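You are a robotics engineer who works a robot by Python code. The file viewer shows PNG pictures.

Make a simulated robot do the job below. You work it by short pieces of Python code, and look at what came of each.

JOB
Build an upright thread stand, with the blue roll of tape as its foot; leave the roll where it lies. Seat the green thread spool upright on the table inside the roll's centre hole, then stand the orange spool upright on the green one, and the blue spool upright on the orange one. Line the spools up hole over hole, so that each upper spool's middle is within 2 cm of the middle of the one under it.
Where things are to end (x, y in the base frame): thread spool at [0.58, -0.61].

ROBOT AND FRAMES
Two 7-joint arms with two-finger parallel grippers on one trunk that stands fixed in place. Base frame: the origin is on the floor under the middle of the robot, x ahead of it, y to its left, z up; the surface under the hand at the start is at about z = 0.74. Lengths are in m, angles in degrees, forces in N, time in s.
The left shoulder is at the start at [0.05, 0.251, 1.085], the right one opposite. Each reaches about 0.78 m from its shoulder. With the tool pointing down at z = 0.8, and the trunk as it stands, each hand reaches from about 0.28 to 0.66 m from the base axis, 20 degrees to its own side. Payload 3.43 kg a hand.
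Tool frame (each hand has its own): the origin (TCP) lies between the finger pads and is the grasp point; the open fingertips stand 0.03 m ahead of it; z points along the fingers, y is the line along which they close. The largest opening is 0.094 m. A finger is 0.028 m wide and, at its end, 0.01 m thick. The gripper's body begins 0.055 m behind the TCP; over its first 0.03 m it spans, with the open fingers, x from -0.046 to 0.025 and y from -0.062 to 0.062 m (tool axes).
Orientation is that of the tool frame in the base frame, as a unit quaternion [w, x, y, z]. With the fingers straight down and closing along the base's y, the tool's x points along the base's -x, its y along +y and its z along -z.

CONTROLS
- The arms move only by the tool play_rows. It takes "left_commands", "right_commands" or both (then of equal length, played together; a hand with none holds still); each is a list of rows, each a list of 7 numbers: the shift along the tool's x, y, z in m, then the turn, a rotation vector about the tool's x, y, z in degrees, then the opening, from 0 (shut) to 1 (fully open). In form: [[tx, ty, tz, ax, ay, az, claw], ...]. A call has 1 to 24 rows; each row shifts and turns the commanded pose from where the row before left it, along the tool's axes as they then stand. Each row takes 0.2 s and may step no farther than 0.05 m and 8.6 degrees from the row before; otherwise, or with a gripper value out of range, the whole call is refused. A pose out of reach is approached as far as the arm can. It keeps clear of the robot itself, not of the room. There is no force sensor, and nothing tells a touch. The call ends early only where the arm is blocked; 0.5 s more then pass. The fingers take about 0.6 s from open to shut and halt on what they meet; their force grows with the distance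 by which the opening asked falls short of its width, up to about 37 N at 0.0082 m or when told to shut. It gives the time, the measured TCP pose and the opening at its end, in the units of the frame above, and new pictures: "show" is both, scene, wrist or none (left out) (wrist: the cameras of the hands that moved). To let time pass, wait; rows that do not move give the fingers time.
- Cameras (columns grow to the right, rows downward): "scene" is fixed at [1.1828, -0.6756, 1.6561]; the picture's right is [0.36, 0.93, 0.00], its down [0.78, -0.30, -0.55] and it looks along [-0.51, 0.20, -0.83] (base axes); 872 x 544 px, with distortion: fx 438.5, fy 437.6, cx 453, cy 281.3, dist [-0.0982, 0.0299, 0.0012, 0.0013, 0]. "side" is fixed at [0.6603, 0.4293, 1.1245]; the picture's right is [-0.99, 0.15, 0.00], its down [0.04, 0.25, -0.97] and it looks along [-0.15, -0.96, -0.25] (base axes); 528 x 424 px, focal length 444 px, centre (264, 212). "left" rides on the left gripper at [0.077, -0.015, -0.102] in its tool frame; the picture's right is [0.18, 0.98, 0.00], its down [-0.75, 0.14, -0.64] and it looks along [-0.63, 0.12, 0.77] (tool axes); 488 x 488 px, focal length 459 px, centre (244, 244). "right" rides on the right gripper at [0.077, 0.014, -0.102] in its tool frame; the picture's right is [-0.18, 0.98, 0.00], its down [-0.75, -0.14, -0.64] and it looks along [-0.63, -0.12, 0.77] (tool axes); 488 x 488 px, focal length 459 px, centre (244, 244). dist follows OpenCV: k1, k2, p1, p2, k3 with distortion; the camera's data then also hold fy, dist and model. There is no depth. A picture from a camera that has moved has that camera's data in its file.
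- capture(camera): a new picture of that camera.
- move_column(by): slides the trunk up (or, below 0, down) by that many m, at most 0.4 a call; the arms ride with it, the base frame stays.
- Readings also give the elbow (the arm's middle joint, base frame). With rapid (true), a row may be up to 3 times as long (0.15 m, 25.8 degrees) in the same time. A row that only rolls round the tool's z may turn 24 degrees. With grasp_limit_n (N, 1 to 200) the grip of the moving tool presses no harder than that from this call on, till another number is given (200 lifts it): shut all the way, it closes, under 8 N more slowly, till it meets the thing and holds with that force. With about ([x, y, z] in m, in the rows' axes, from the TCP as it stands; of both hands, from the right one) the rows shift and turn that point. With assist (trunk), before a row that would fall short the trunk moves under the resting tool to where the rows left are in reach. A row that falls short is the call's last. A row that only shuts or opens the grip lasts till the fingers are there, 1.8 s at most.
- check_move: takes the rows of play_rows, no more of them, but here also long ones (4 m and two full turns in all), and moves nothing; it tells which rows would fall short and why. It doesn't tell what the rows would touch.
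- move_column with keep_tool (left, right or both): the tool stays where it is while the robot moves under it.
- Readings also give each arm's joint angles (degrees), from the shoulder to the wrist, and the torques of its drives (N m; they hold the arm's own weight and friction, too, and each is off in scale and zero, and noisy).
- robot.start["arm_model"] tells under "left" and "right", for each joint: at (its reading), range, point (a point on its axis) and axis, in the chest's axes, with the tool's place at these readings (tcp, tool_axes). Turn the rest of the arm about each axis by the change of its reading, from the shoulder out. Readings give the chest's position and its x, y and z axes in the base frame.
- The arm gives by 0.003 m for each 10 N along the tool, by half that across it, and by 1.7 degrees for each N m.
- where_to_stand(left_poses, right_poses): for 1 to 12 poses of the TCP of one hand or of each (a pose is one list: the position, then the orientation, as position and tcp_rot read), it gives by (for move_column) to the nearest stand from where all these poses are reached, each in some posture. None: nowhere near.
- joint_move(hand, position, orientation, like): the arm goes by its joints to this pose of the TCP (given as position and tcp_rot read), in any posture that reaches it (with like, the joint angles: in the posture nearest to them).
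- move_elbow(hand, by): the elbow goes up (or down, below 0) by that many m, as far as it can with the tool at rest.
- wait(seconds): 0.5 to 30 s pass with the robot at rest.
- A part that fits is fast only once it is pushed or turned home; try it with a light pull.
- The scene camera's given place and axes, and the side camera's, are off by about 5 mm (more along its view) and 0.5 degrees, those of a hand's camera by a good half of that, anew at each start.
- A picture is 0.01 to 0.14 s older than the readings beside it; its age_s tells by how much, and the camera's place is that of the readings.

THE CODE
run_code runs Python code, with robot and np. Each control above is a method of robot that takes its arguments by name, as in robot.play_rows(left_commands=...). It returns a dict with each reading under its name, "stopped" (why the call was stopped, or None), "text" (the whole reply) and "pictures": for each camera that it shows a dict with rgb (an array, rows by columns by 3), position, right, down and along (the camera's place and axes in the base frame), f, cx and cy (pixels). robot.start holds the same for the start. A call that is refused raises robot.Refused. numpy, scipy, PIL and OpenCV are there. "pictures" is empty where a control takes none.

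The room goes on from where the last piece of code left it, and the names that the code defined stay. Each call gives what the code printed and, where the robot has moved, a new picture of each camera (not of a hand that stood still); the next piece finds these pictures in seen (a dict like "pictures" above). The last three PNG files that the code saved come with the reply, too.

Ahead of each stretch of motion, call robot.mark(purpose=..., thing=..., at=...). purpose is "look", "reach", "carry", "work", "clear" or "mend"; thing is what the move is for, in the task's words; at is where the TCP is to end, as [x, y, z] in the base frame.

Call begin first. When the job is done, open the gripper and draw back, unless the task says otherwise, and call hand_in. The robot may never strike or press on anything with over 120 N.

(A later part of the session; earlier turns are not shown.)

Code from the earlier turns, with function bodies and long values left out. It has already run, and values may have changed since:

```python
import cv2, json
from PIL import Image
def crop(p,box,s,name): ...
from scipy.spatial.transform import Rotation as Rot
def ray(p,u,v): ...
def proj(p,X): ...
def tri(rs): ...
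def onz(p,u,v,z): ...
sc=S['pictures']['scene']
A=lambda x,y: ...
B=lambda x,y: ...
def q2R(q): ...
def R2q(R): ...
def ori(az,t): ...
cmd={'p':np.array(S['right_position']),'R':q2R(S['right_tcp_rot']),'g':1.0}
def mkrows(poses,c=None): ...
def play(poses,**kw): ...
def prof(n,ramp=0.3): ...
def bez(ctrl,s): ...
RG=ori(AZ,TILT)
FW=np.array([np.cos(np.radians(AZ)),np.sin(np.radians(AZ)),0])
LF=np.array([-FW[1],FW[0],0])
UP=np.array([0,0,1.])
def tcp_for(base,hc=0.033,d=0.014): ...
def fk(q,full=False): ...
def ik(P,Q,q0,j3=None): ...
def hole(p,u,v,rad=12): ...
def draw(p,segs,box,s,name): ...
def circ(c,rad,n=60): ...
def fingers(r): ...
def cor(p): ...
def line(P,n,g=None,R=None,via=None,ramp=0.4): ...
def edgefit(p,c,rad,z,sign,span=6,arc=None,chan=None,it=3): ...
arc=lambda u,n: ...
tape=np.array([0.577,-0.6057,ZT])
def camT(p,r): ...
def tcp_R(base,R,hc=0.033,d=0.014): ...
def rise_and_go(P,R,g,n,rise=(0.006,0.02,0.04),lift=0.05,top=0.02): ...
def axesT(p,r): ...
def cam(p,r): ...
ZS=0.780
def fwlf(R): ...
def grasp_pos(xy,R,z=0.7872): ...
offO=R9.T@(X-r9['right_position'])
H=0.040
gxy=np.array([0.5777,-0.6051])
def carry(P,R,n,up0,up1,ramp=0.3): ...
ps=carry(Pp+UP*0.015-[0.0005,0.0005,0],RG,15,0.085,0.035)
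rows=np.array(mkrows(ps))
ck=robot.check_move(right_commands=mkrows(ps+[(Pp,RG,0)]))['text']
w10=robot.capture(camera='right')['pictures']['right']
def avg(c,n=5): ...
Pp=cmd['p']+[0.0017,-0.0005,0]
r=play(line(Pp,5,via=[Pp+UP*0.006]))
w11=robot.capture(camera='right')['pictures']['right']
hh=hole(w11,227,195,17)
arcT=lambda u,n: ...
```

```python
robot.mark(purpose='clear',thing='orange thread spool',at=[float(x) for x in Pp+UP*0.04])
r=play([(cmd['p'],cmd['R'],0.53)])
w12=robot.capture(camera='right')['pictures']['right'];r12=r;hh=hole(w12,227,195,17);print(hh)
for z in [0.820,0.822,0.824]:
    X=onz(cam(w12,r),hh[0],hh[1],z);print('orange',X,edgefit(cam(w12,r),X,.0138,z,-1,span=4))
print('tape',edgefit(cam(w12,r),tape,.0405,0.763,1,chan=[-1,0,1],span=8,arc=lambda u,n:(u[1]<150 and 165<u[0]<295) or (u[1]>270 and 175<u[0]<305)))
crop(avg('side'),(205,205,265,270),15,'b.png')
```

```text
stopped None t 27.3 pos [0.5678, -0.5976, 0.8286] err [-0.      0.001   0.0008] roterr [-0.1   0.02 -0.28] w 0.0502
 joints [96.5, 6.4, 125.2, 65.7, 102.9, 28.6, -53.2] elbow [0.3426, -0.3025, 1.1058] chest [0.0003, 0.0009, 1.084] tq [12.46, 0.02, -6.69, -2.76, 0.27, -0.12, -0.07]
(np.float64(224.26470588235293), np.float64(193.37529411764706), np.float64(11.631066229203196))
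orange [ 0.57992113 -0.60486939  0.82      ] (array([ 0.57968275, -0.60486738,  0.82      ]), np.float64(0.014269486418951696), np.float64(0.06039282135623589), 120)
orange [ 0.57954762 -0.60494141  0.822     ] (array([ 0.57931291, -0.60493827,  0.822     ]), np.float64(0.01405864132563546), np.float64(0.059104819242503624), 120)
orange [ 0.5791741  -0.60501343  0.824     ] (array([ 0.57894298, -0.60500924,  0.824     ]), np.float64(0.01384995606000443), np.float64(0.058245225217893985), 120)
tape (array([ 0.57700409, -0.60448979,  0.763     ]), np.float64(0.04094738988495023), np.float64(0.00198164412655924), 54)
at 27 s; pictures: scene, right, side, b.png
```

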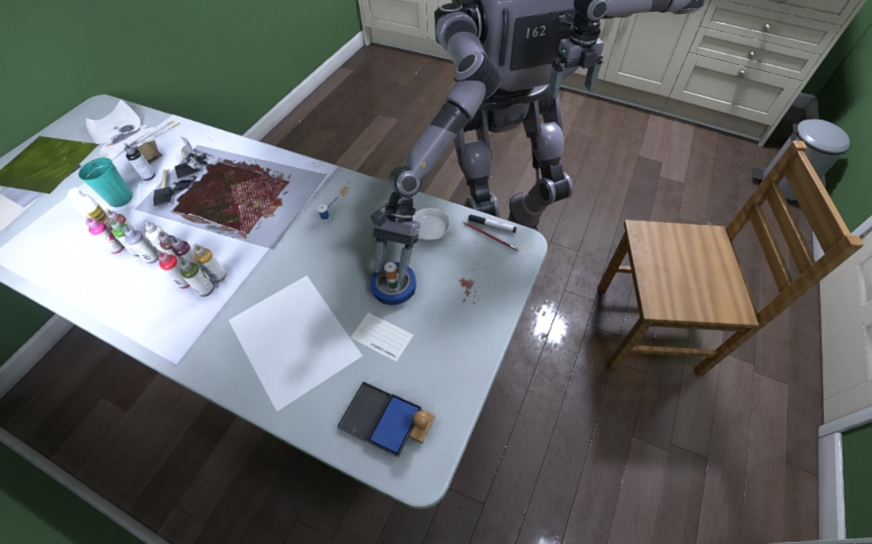

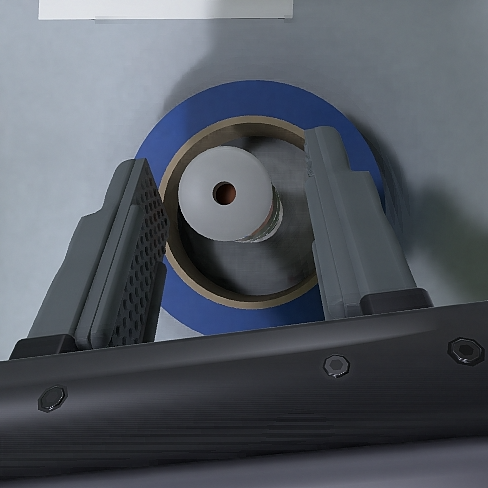

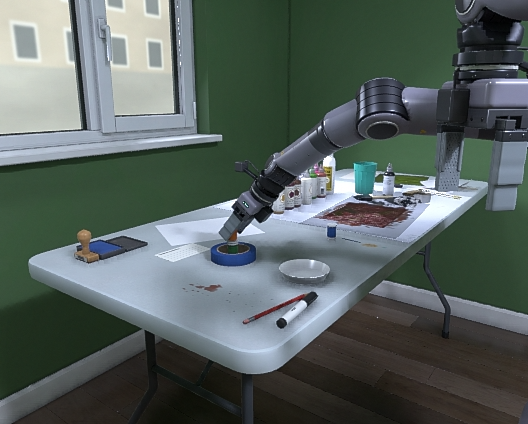

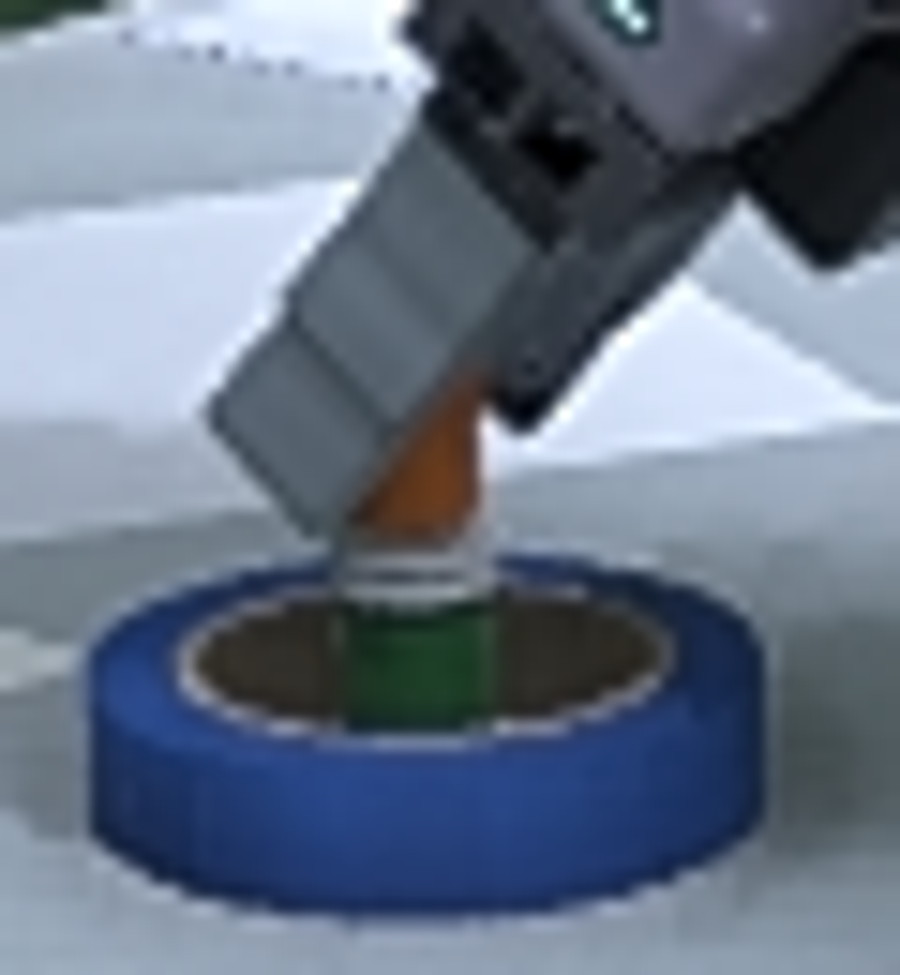

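```python
Pb=grasp_pos([0.290,-0.720],RG);hb=Pb+UP*0.055
p0=cmd['p'];ps=[(p0+UP*z-FW*b,RG,cmd['g']) for z,b in [(0.005,0.003),(0.016,0.011),(0.031,0.024)]]
p1=ps[-1][0];n=13
t=(np.arange(n)+.5)/n;v=np.minimum(1,0.6+t*2)*np.sin(np.minimum(1,(1-t)/0.35)*np.pi/2);ss=np.cumsum(v)/v.sum()
for s in ss: ps.append((bez([p1,p1+UP*0.04-FW*0.05,hb+UP*0.04,hb],s),RG,cmd['g']+(0.6-cmd['g'])*s))
rows=np.array(mkrows(ps));print(np.linalg.norm(rows[:,:3],axis=1).round(3));print(np.round([[(p[0]-p0)@FW,(p[0]-p0)@LF,(p[0]-p0)[2]] for p in ps],3))
ck=robot.check_move(right_commands=mkrows(ps+[(Pb,RG,.5)]))['text'];print(ck)
if ck.startswith('every'):
    robot.mark(purpose='reach',thing='blue thread spool',at=[float(x) for x in Pb])
    r=play(ps)
```

```text
[0.006 0.014 0.02  0.012 0.018 0.027 0.034 0.038 0.04  0.039 0.036 0.031
 0.022 0.013 0.006 0.002]
[[-0.003  0.     0.005]
 [-0.011 -0.     0.016]
 [-0.024  0.     0.031]
 [-0.034 -0.003  0.038]
 [-0.046 -0.014  0.044]
 [-0.062 -0.036  0.05 ]
 [-0.078 -0.065  0.053]
 [-0.094 -0.1    0.054]
 [-0.109 -0.136  0.053]
 [-0.123 -0.173  0.049]
 [-0.135 -0.206  0.044]
 [-0.145 -0.235  0.037]
 [-0.151 -0.255  0.029]
 [-0.154 -0.265  0.021]
 [-0.155 -0.267  0.016]
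 [-0.155 -0.267  0.014]]
every row is in reach
stopped None t 31.1 pos [0.2822, -0.7144, 0.8425] err [ 0.0013 -0.0006  0.0003] roterr [0.08 0.17 0.06] w 0.0579
 joints [104.1, 30.3, 114.3, 95.9, 125.9, 61.5, -106.9] elbow [0.2908, -0.416, 1.1377] chest [0.0004, 0.0008, 1.0843] tq [7.2, -2.76, -7.27, -1.24, 0.65, 0.3, -0.06]
at 31 s; pictures: scene, right, side
```

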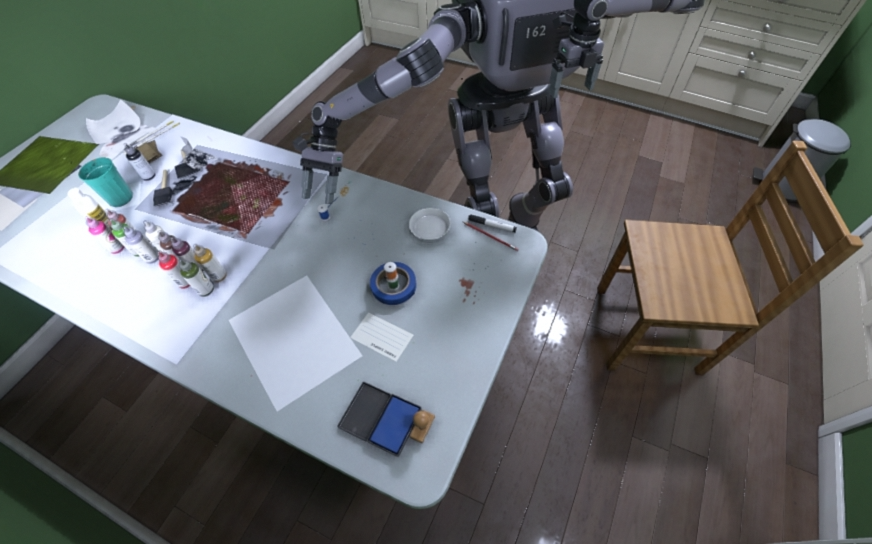

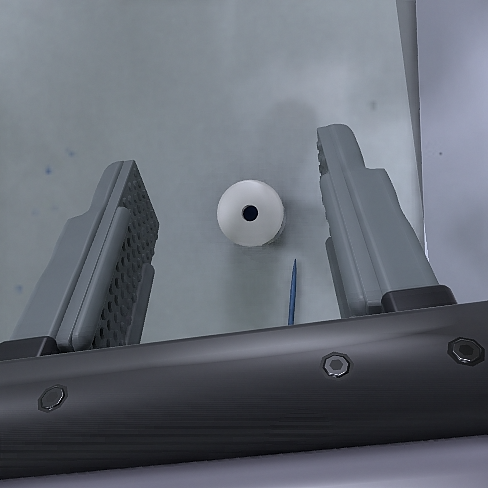

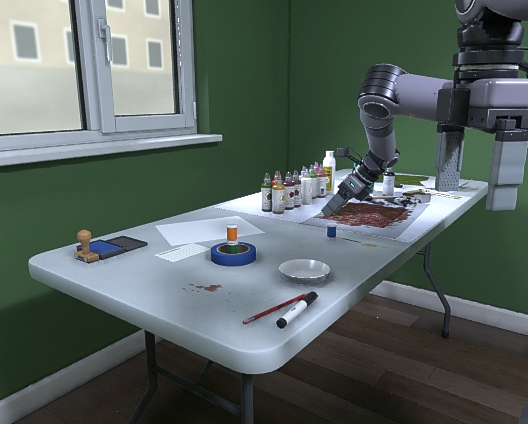

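```python
w13=seen['right'];r13=r;hh=hole(w13,250,213,14);X=onz(cam(w13,r),hh[0],hh[1],ZS);print(X,edgefit(cam(w13,r),X,.0138,ZS,-1,span=4))
sd13=avg('side');crop(sd13,(212,215,256,270),18,'b.png')
Pb=grasp_pos(X[:2],RG);Pc=Pb-0.4*(np.array(r['right_position'])-cmd['p'])*[1,1,0];print(Pb,Pc)
robot.mark(purpose='reach',thing='blue thread spool',at=[float(x) for x in Pb])
r=play(line(Pc,6,g=0.48,via=[Pc+UP*0.03]))
w14=robot.capture(camera='right')['pictures']['right'];r14=r;hh=hole(w14,227,202,20);print(hh,edgefit(cam(w14,r),X,.0138,ZS,-1,span=4))
```

```text
[ 0.29107616 -0.72113525  0.78      ] (array([ 0.29110515, -0.72102172,  0.78      ]), np.float64(0.013848572301700291), np.float64(0.08212003966341641), 120)
[ 0.28197708 -0.71491458  0.7872    ] [ 0.28145744 -0.71466631  0.7872    ]
stopped None t 32.8 pos [0.2804, -0.7145, 0.785] err [-0.0011  0.0002 -0.0022] roterr [0.15 0.12 0.2 ] w 0.0459
 joints [97.6, 34.1, 123.1, 91.4, 131.9, 58.5, -111.9] elbow [0.2875, -0.4338, 1.1024] chest [-0.0002, 0.0006, 1.0831] tq [6.64, -0.94, -6.24, -1.36, 0.61, 0.37, -0.08]
(np.float64(230.92610837438423), np.float64(200.10098522167488), np.float64(11.368105109938904)) (array([ 0.28886627, -0.72178032,  0.78      ]), np.float64(0.01365312491778959), np.float64(0.05473916179846248), 114)
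at 33 s; pictures: scene, right, side, b.png
```

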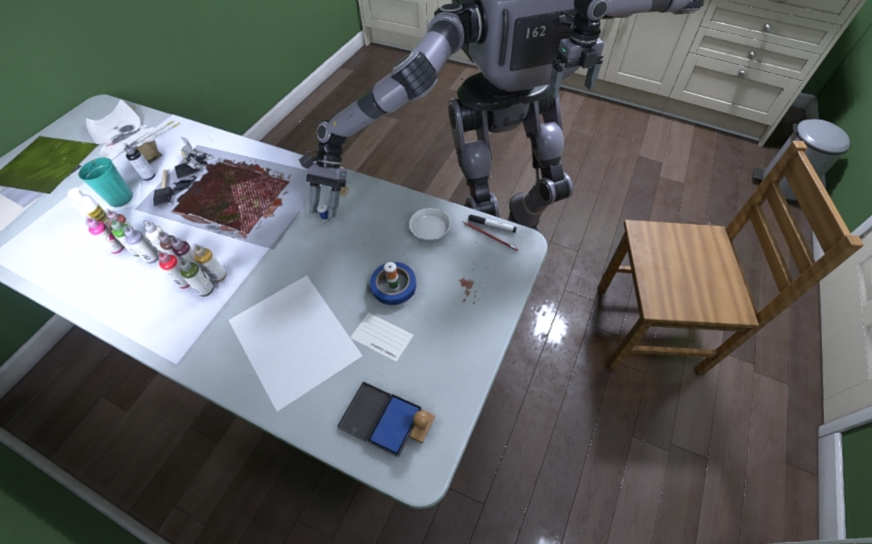

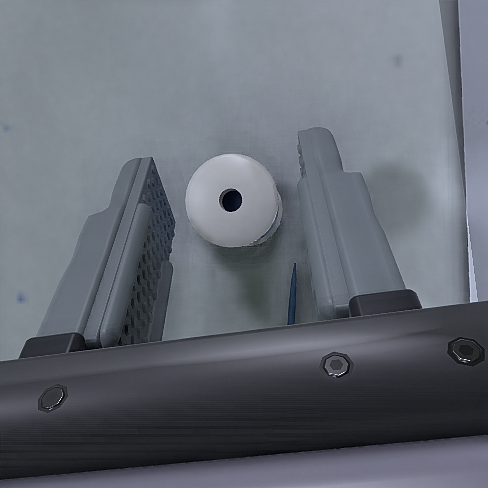

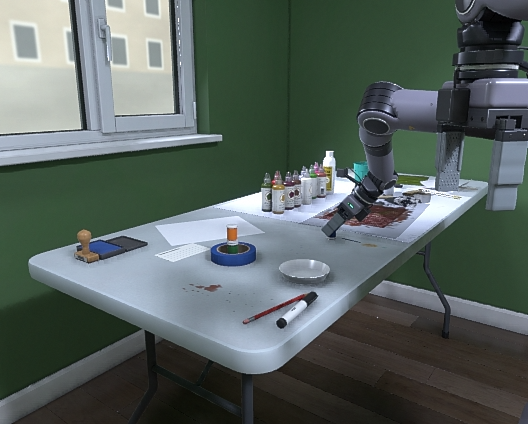

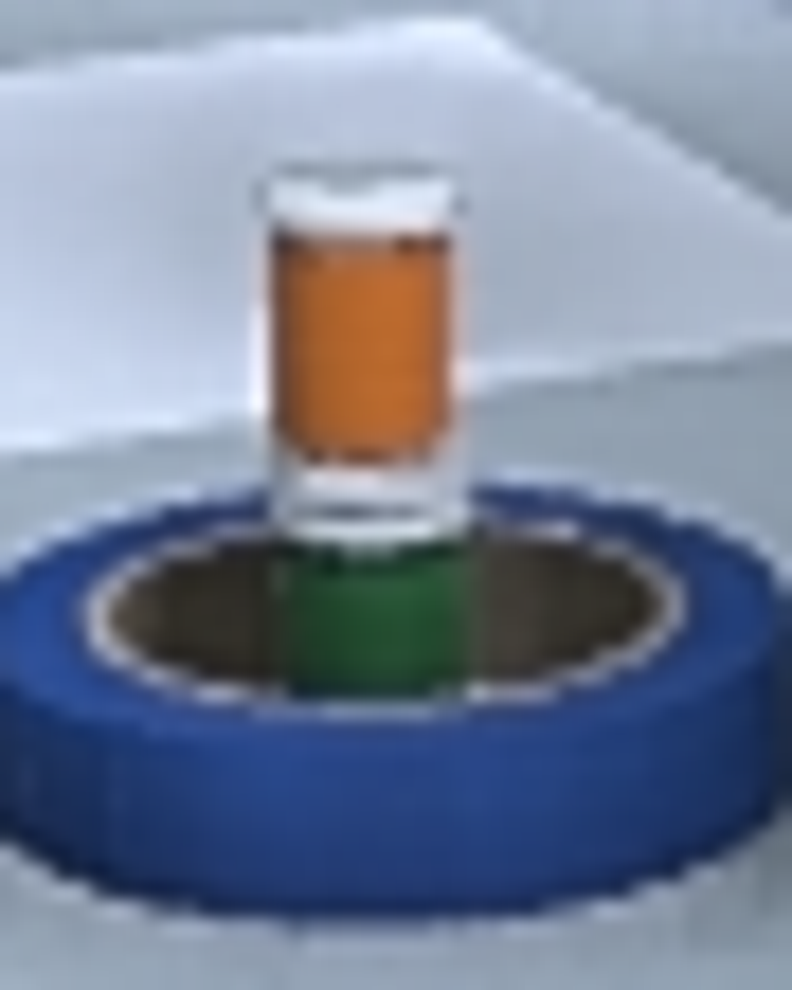

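```python
r=play([(cmd['p'],cmd['R'],0.0)],grasp_limit_n=12)
w15=robot.capture(camera='right')['pictures']['right'];r15=r;hh=hole(w15,228,200,17);print(hh)
X=onz(cam(w15,r),hh[0],hh[1],r['right_position'][2]-0.0062);offB=q2R(r['right_tcp_rot']).T@(X-r['right_position']);print(X,offB,RG@offB)
# stack height from the side camera: thread edge rows
g_=sd13['rgb'].astype(float)
for v in range(222,252):print(v,g_[v,233:237].mean(0).round(0))
for z in [0.78,0.82,0.86]:print(proj(sd13,[0.579,-0.605+0.0138,z]))
```

```text
stopped None t 34.6 pos [0.2802, -0.7146, 0.7849] err [-0.0013  0.0001 -0.0023] roterr [0.15 0.12 0.2 ] w 0.0272
 joints [97.5, 34.1, 123.1, 91.4, 131.9, 58.5, -111.9] elbow [0.2873, -0.4332, 1.1025] chest [-0.0002, 0.0006, 1.0831] tq [7.0, -1.21, -6.81, -1.09, 0.65, 0.37, -0.09]
(np.float64(227.0875), np.float64(200.5975), np.float64(11.283791670955125))
[ 0.28981083 -0.72100194  0.7787    ] [ 0.00480683 -0.0008573   0.01216357] [ 0.00959059 -0.00640506 -0.00622807]
222 [184. 196. 218.]
223 [180. 192. 211.]
224 [153. 165. 183.]
225 [209. 221. 238.]
226 [217. 226. 242.]
227 [210. 204. 213.]
228 [125.  93.  83.]
229 [159. 101.  70.]
230 [176. 106.  61.]
231 [178. 104.  56.]
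232 [177. 104.  55.]
233 [175. 103.  54.]
234 [174. 103.  55.]
235 [173. 102.  55.]
236 [176. 104.  57.]
237 [172. 101.  55.]
238 [167. 102.  62.]
239 [160. 111.  86.]
240 [148. 124. 120.]
241 [178. 176. 187.]
242 [184. 192. 207.]
243 [146. 155. 170.]
244 [189. 200. 210.]
245 [58. 78. 74.]
246 [36. 69. 50.]
247 [42. 84. 56.]
248 [38. 82. 52.]
249 [34. 76. 47.]
250 [35. 75. 47.]
251 [36. 74. 48.]
[[232.24023998 244.90450005]]
[[231.94320743 229.04707492]]
[[231.64056645 212.89023701]]
at 35 s; pictures: scene, right, side
```

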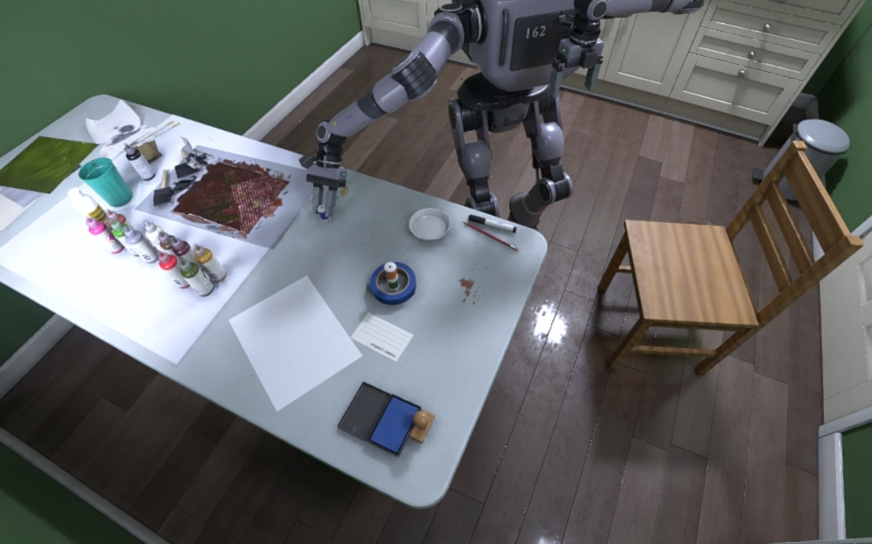

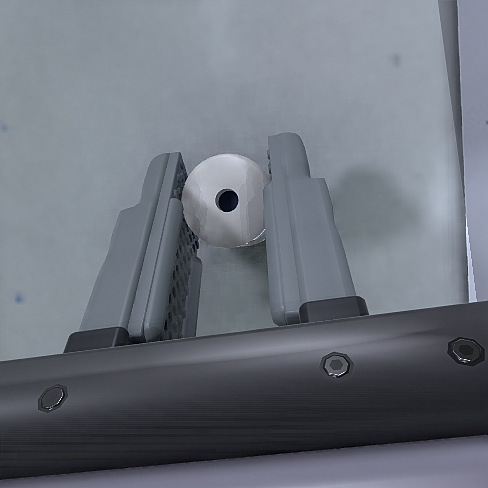

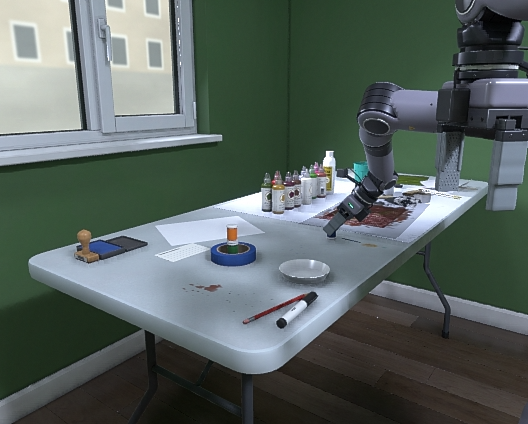

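```python
Pq=np.array([*(np.array([0.5786,-0.605])-(RG@offB)[:2]),0.7862+0.084]);print(Pq)
ps=carry(Pq+UP*0.016,RG,17,0.115,0.04)
rows=np.array(mkrows(ps));print(np.linalg.norm(rows[:,:3],axis=1).round(3));print(np.round([p[0]-Pq for p in ps],3))
ck=robot.check_move(right_commands=mkrows(ps+[(Pq,RG,0)]))['text'];print(ck)
if ck.startswith('every'):
    robot.mark(purpose='carry',thing='blue thread spool',at=[float(x) for x in Pq])
    r=play(ps)
    w16=robot.capture(camera='right')['pictures']['right'];r16=r;hh=hole(w16,227,200,17);print(hh)
    print('held',onz(cam(w16,r),hh[0],hh[1],r['right_position'][2]-0.0062))
    arcU=lambda u,n:(u[1]<152 and 190<u[0]<264) or (u[1]>255 and 203<u[0]<265)
    print('tape',edgefit(cam(w16,r),tape,.0405,0.763,1,chan=[-1,0,1],span=8,arc=arcU))
    crop(avg('side'),(205,190,265,270),13,'b.png');crop(avg('scene'),(360,235,425,310),14,'c.png')
```

```text
[ 0.56900941 -0.59859494  0.8702    ]
[0.004 0.011 0.017 0.023 0.028 0.032 0.034 0.035 0.036 0.034 0.032 0.028
 0.022 0.015 0.008 0.004 0.001]
[[-0.287 -0.116 -0.079]
 [-0.286 -0.115 -0.068]
 [-0.28  -0.113 -0.052]
 [-0.267 -0.108 -0.034]
 [-0.247 -0.1   -0.016]
 [-0.221 -0.089 -0.001]
 [-0.192 -0.077  0.011]
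 [-0.16  -0.065  0.021]
 [-0.128 -0.052  0.028]
 [-0.096 -0.039  0.032]
 [-0.067 -0.027  0.034]
 [-0.041 -0.016  0.033]
 [-0.021 -0.008  0.03 ]
 [-0.008 -0.003  0.026]
 [-0.002 -0.001  0.021]
 [-0.    -0.     0.017]
 [ 0.     0.     0.016]]
every row is in reach
stopped None t 38.2 pos [0.5708, -0.5962, 0.8858] err [ 0.0018  0.0024 -0.0004] roterr [0.15 0.12 0.2 ] w 0.0272
 joints [101.3, 3.1, 118.2, 69.2, 98.6, 35.2, -47.2] elbow [0.3406, -0.2843, 1.1311] chest [0.0006, -0.0004, 1.0828] tq [12.24, -0.36, -7.08, -2.68, 0.44, -0.32, -0.13]
(np.float64(226.67494089834514), np.float64(200.67021276595744), np.float64(11.603666741842574))
held [ 0.58048564 -0.60250238  0.8796    ]
tape (array([ 0.57889197, -0.6033869 ,  0.763     ]), np.float64(0.04062448593126511), np.float64(0.010522990169591073), 27)
at 38 s; pictures: scene, right, side, b.png, c.png
```

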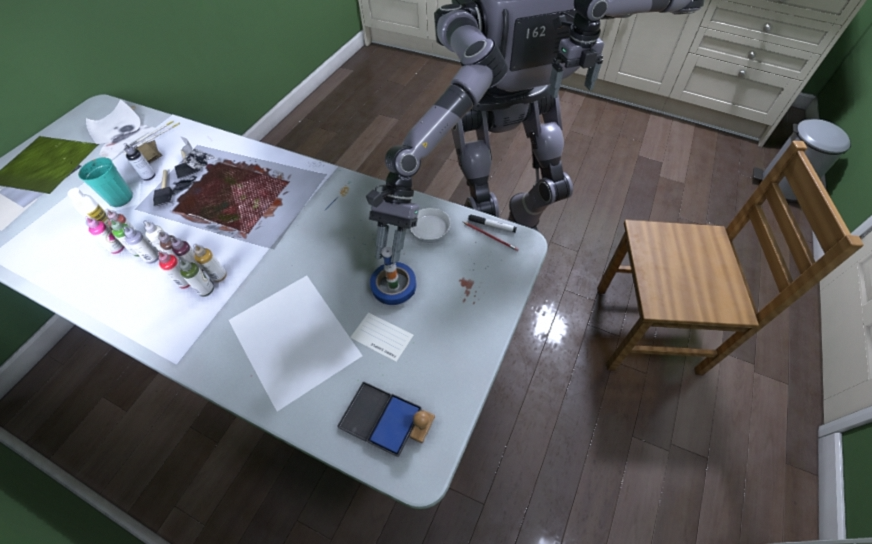

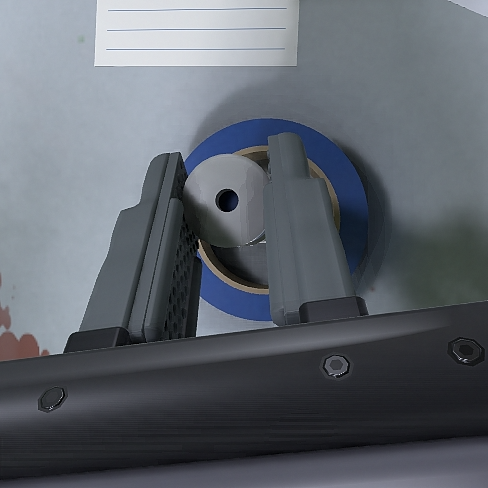

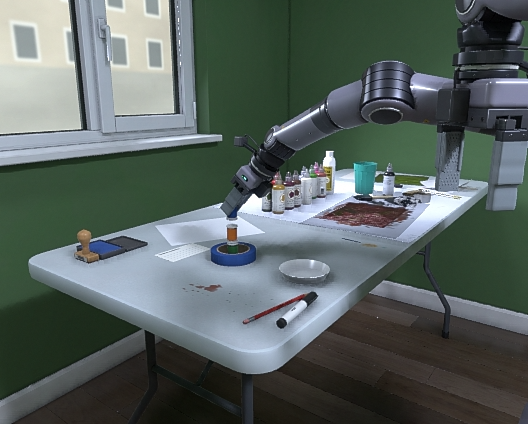

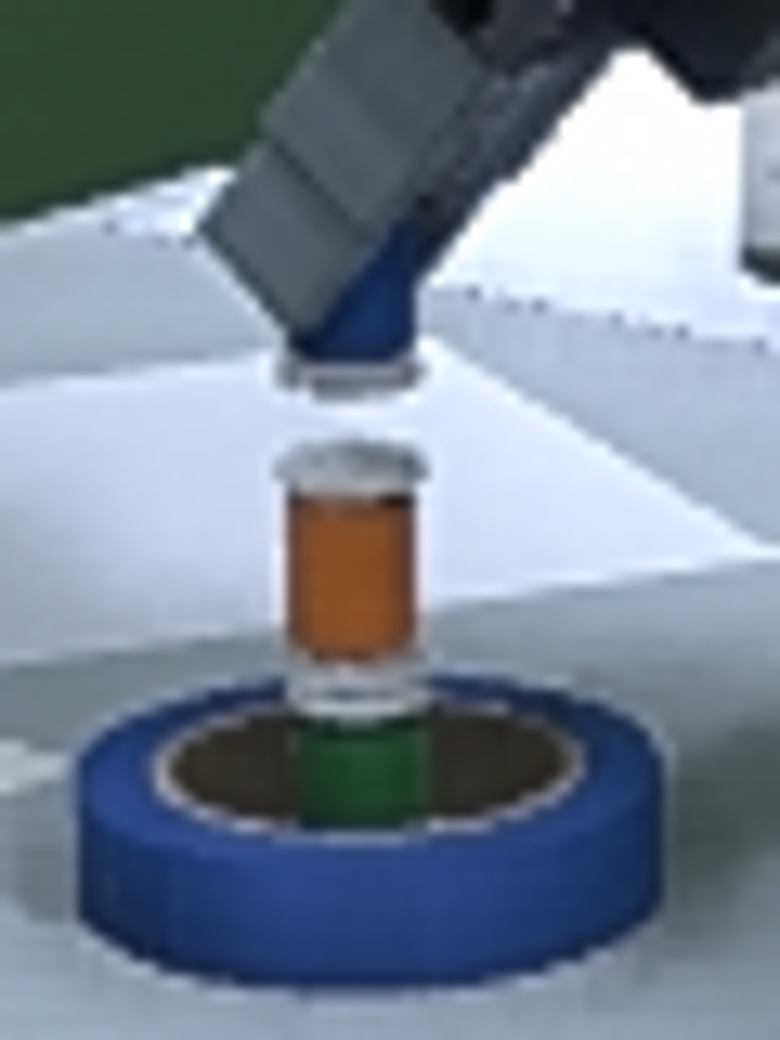

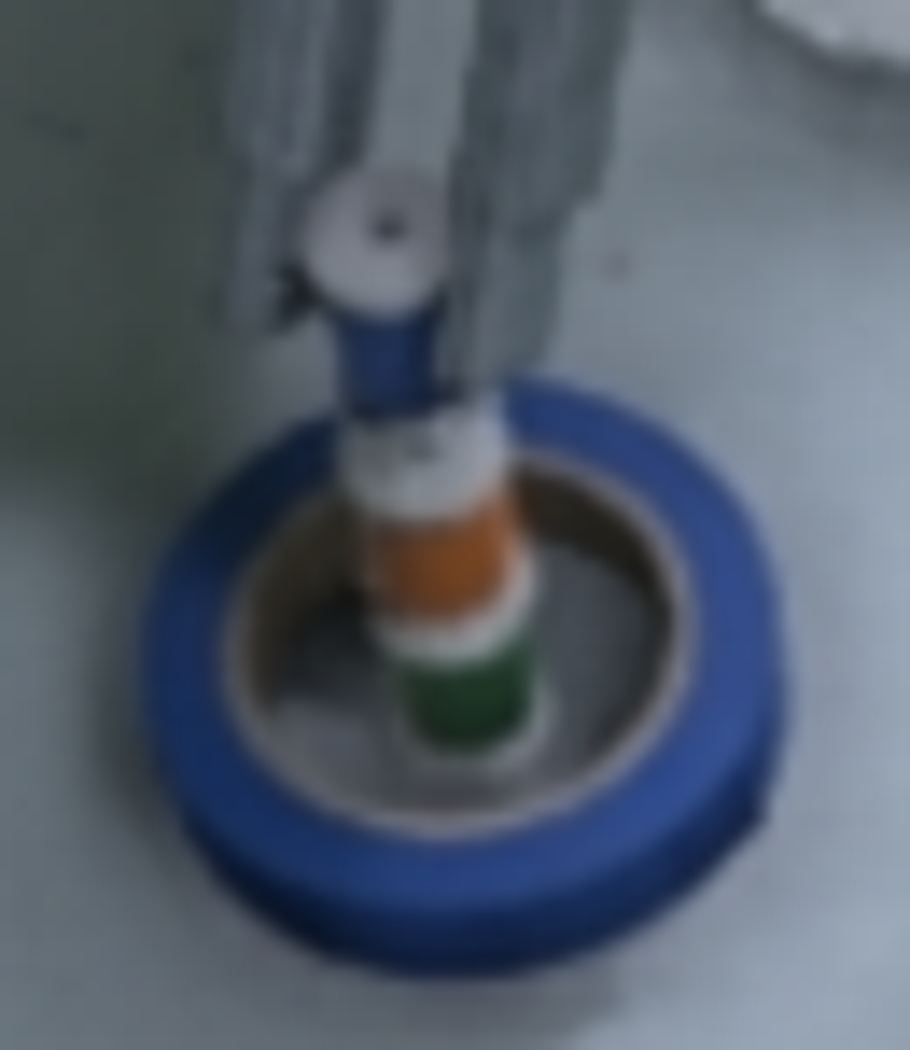

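```python
Pq=cmd['p']+[0.0001,-0.0014,-0.0155]
robot.mark(purpose='carry',thing='blue thread spool',at=[float(x) for x in Pq])
r=play(line(Pq,5,via=[Pq+UP*0.006]))
w17=robot.capture(camera='right')['pictures']['right'];r17=r;hh=hole(w17,227,200,17);print(hh)
print('held',onz(cam(w17,r),hh[0],hh[1],r['right_position'][2]-0.0062))
print('tape',edgefit(cam(w17,r),tape,.0405,0.763,1,chan=[-1,0,1],span=8,arc=arcU))
crop(avg('side'),(205,190,265,270),13,'b.png')
```

```text
stopped None t 39.6 pos [0.5692, -0.5991, 0.8707] err [0.0001 0.0009 0.    ] roterr [0.12 0.27 0.07] w 0.0272
 joints [100.3, 4.4, 120.3, 68.2, 99.5, 33.2, -48.9] elbow [0.3419, -0.2889, 1.1224] chest [0.0005, -0.0003, 1.0832] tq [11.34, -0.77, -5.56, -1.96, 0.38, -0.08, -0.09]
(np.float64(226.7085308056872), np.float64(200.63033175355451), np.float64(11.589942707777277))
held [ 0.57890587 -0.60542214  0.8645    ]
tape (array([ 0.5773247 , -0.60431067,  0.763     ]), np.float64(0.04058427419355319), np.float64(7.632783294297951e-14), 27)
at 40 s; pictures: scene, right, side, b.png
```

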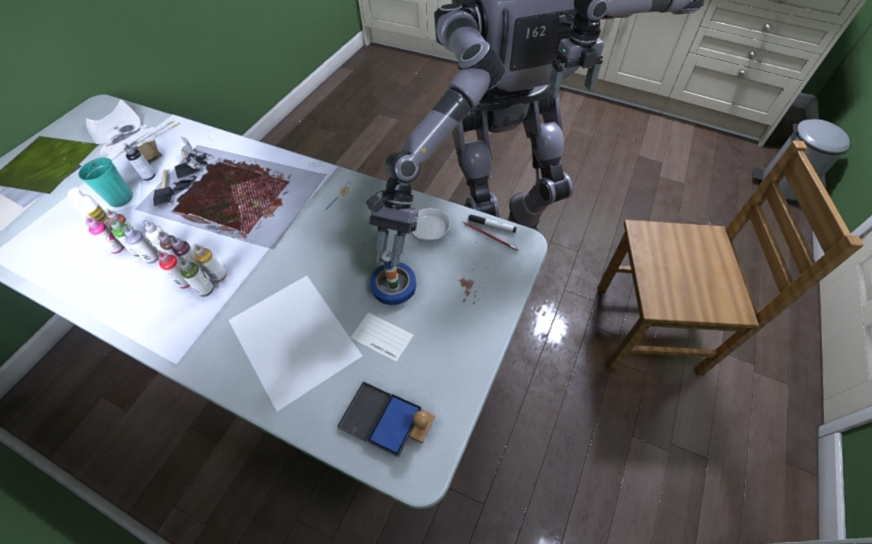

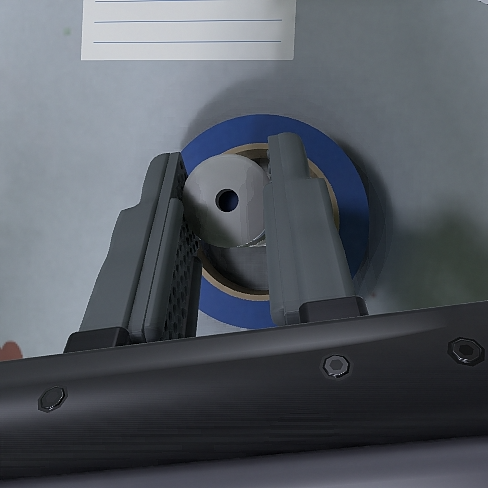

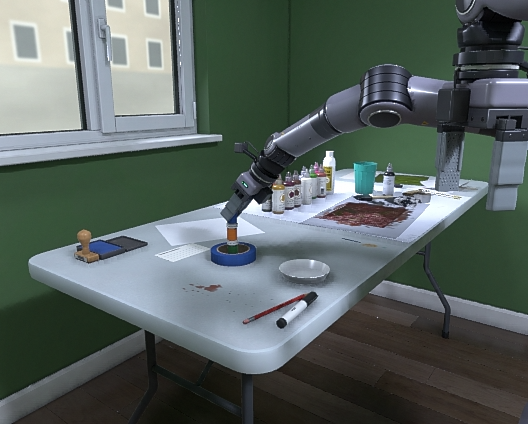

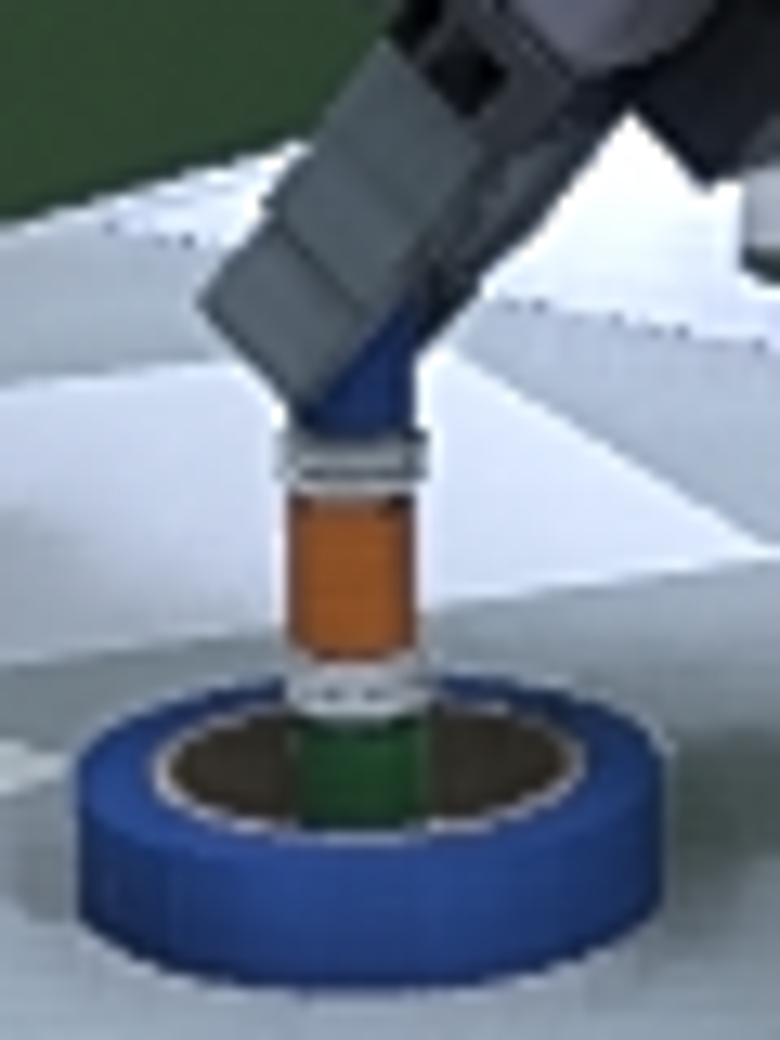

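```python
Pend=Pq-FW*0.10+UP*0.10
robot.mark(purpose='clear',thing='blue thread spool',at=[float(x) for x in Pend])
r=play([(cmd['p'],cmd['R'],0.65)])
w18=robot.capture(camera='right')['pictures']['right'];r18=r;hh=hole(w18,227,200,17);print(hh)
X=onz(cam(w18,r),hh[0],hh[1],0.8645);print('blue',X,edgefit(cam(w18,r),X,.0138,0.8645,-1,span=4))
```

```text
stopped None t 40.4 pos [0.5693, -0.5997, 0.8716] err [0.0002 0.0003 0.0009] roterr [0.12 0.27 0.07] w 0.0611
 joints [100.3, 4.3, 120.4, 68.3, 99.6, 33.2, -49.1] elbow [0.3429, -0.2922, 1.1261] chest [0.0006, -0.0004, 1.0832] tq [12.58, -0.41, -7.03, -2.8, 0.32, -0.23, -0.07]
(np.float64(226.6276102088167), np.float64(197.99419953596288), np.float64(11.71288013023329))
blue [ 0.57972673 -0.60652649  0.8645    ] (array([ 0.5794753 , -0.60654572,  0.8645    ]), np.float64(0.014108654644051961), np.float64(0.05883566989562435), 118)
at 40 s; pictures: scene, right, side
```

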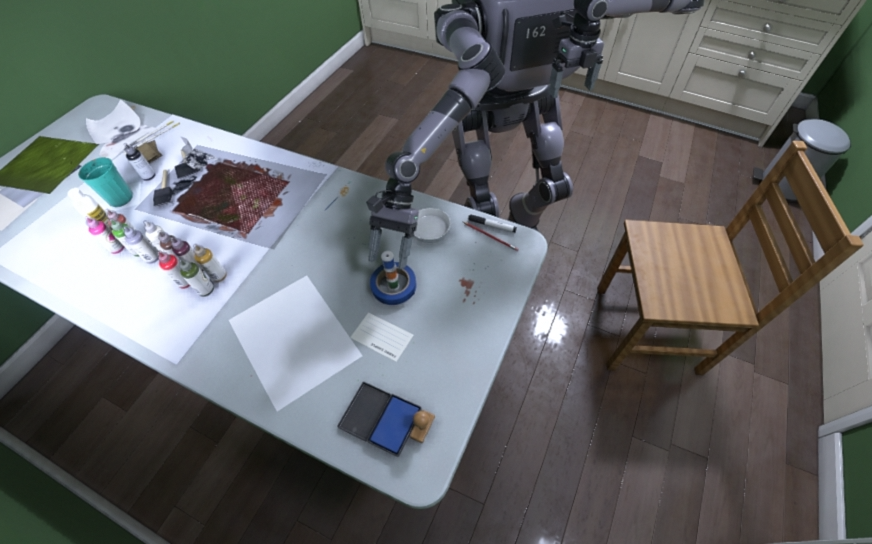

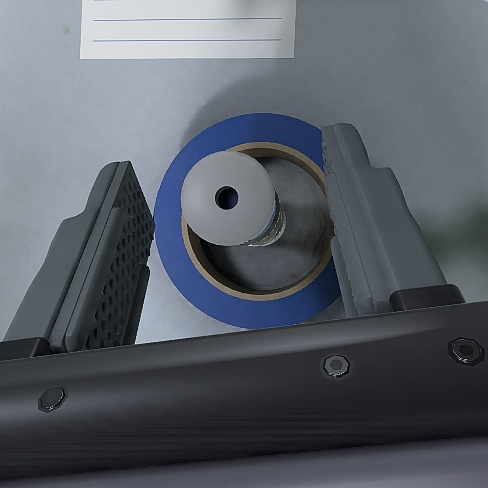

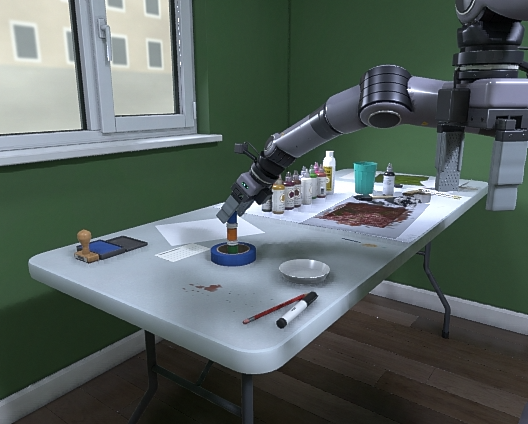

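```python
Pend=Pq-FW*0.11+UP*0.10
ps=line(Pend,8,g=1.0)
ck=robot.check_move(right_commands=mkrows(ps))['text'];print(ck)
if ck.startswith('every'):
    r=play(ps)
    sdF=avg('side');scF=avg('scene')
    crop(sdF,(200,190,270,272),12,'b.png');crop(scF,(360,235,425,310),13,'c.png')
    d=np.abs(cv2.GaussianBlur(scF['rgb'],(3,3),0).astype(int)-cv2.GaussianBlur(sc['rgb'],(3,3),0)).max(2)
    Image.fromarray(np.clip(d*3,0,255).astype(np.uint8)).save('a.png')
```

```text
every row is in reach
stopped None t 42.5 pos [0.4818, -0.5309, 0.9717] err [-0.0006  0.0014  0.001 ] roterr [ 0.03 -0.07 -0.  ] w 0.0931
 joints [120.0, -13.4, 117.2, 103.2, 102.4, 40.4, -63.3] elbow [0.3071, -0.1982, 1.2218] chest [0.0, -0.0, 1.0838] tq [10.7, -1.34, -7.73, -3.29, 0.38, -0.12, -0.06]
at 42 s; pictures: scene, right, side, b.png, c.png, a.png
```

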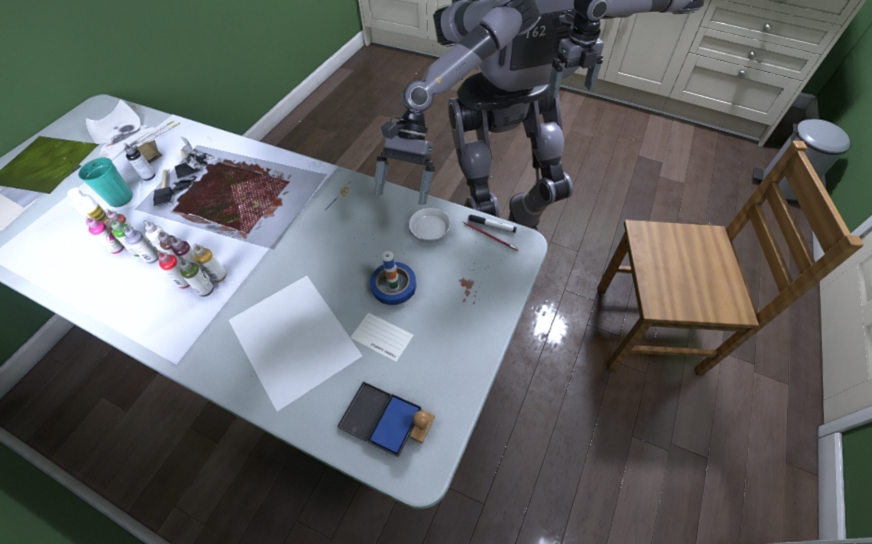

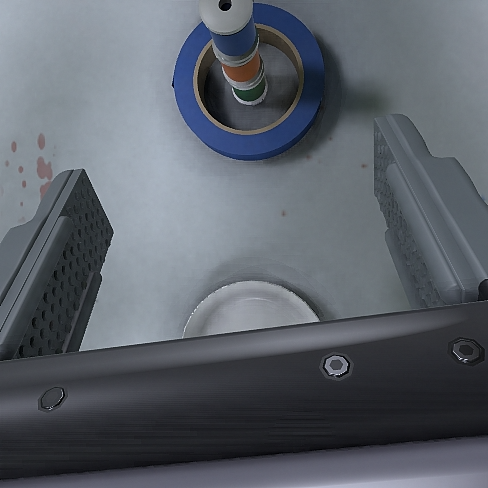

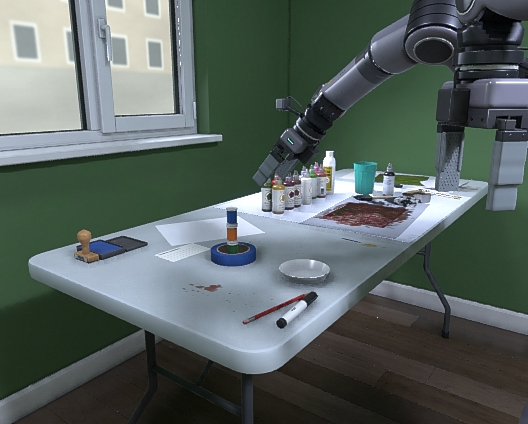

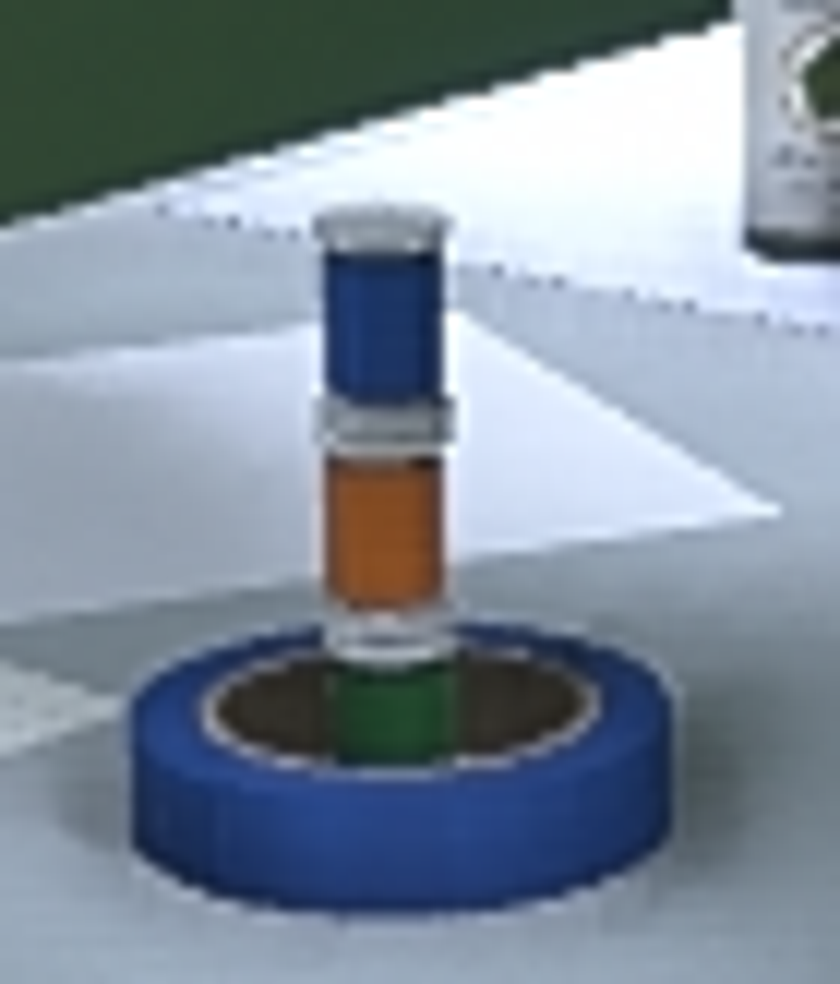

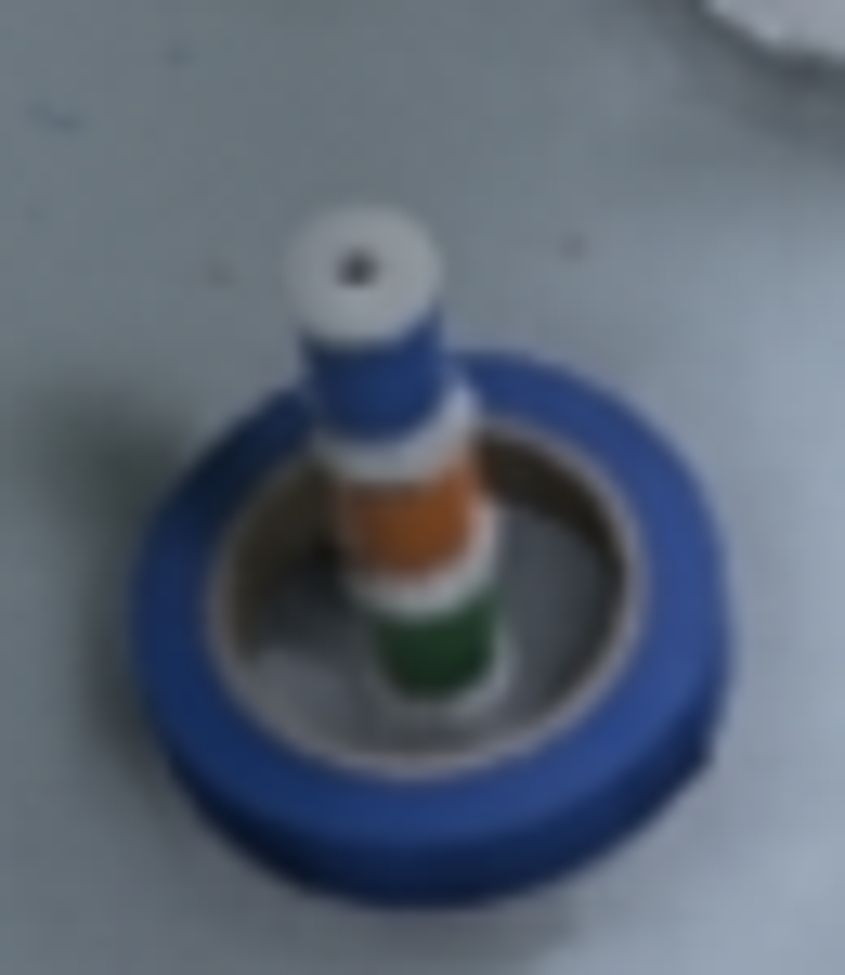

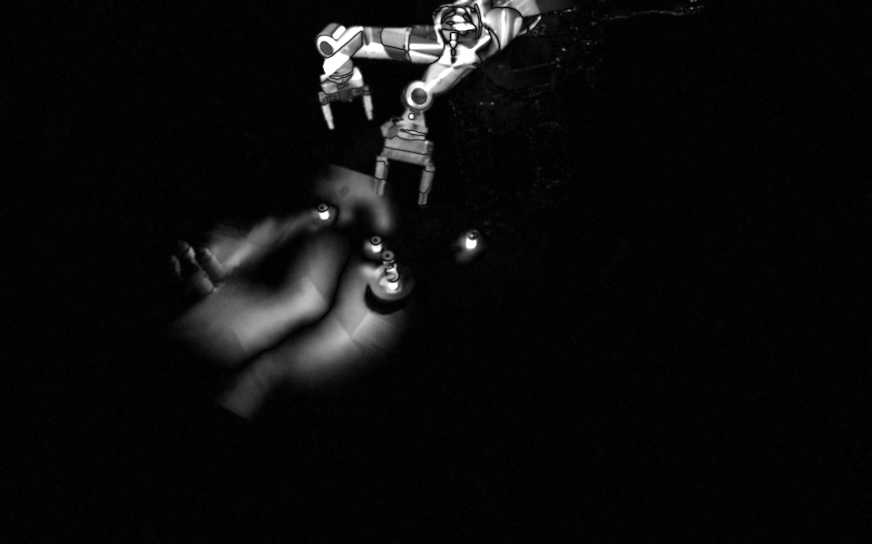

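Request:
hand_in()

```text
Handed in.
```

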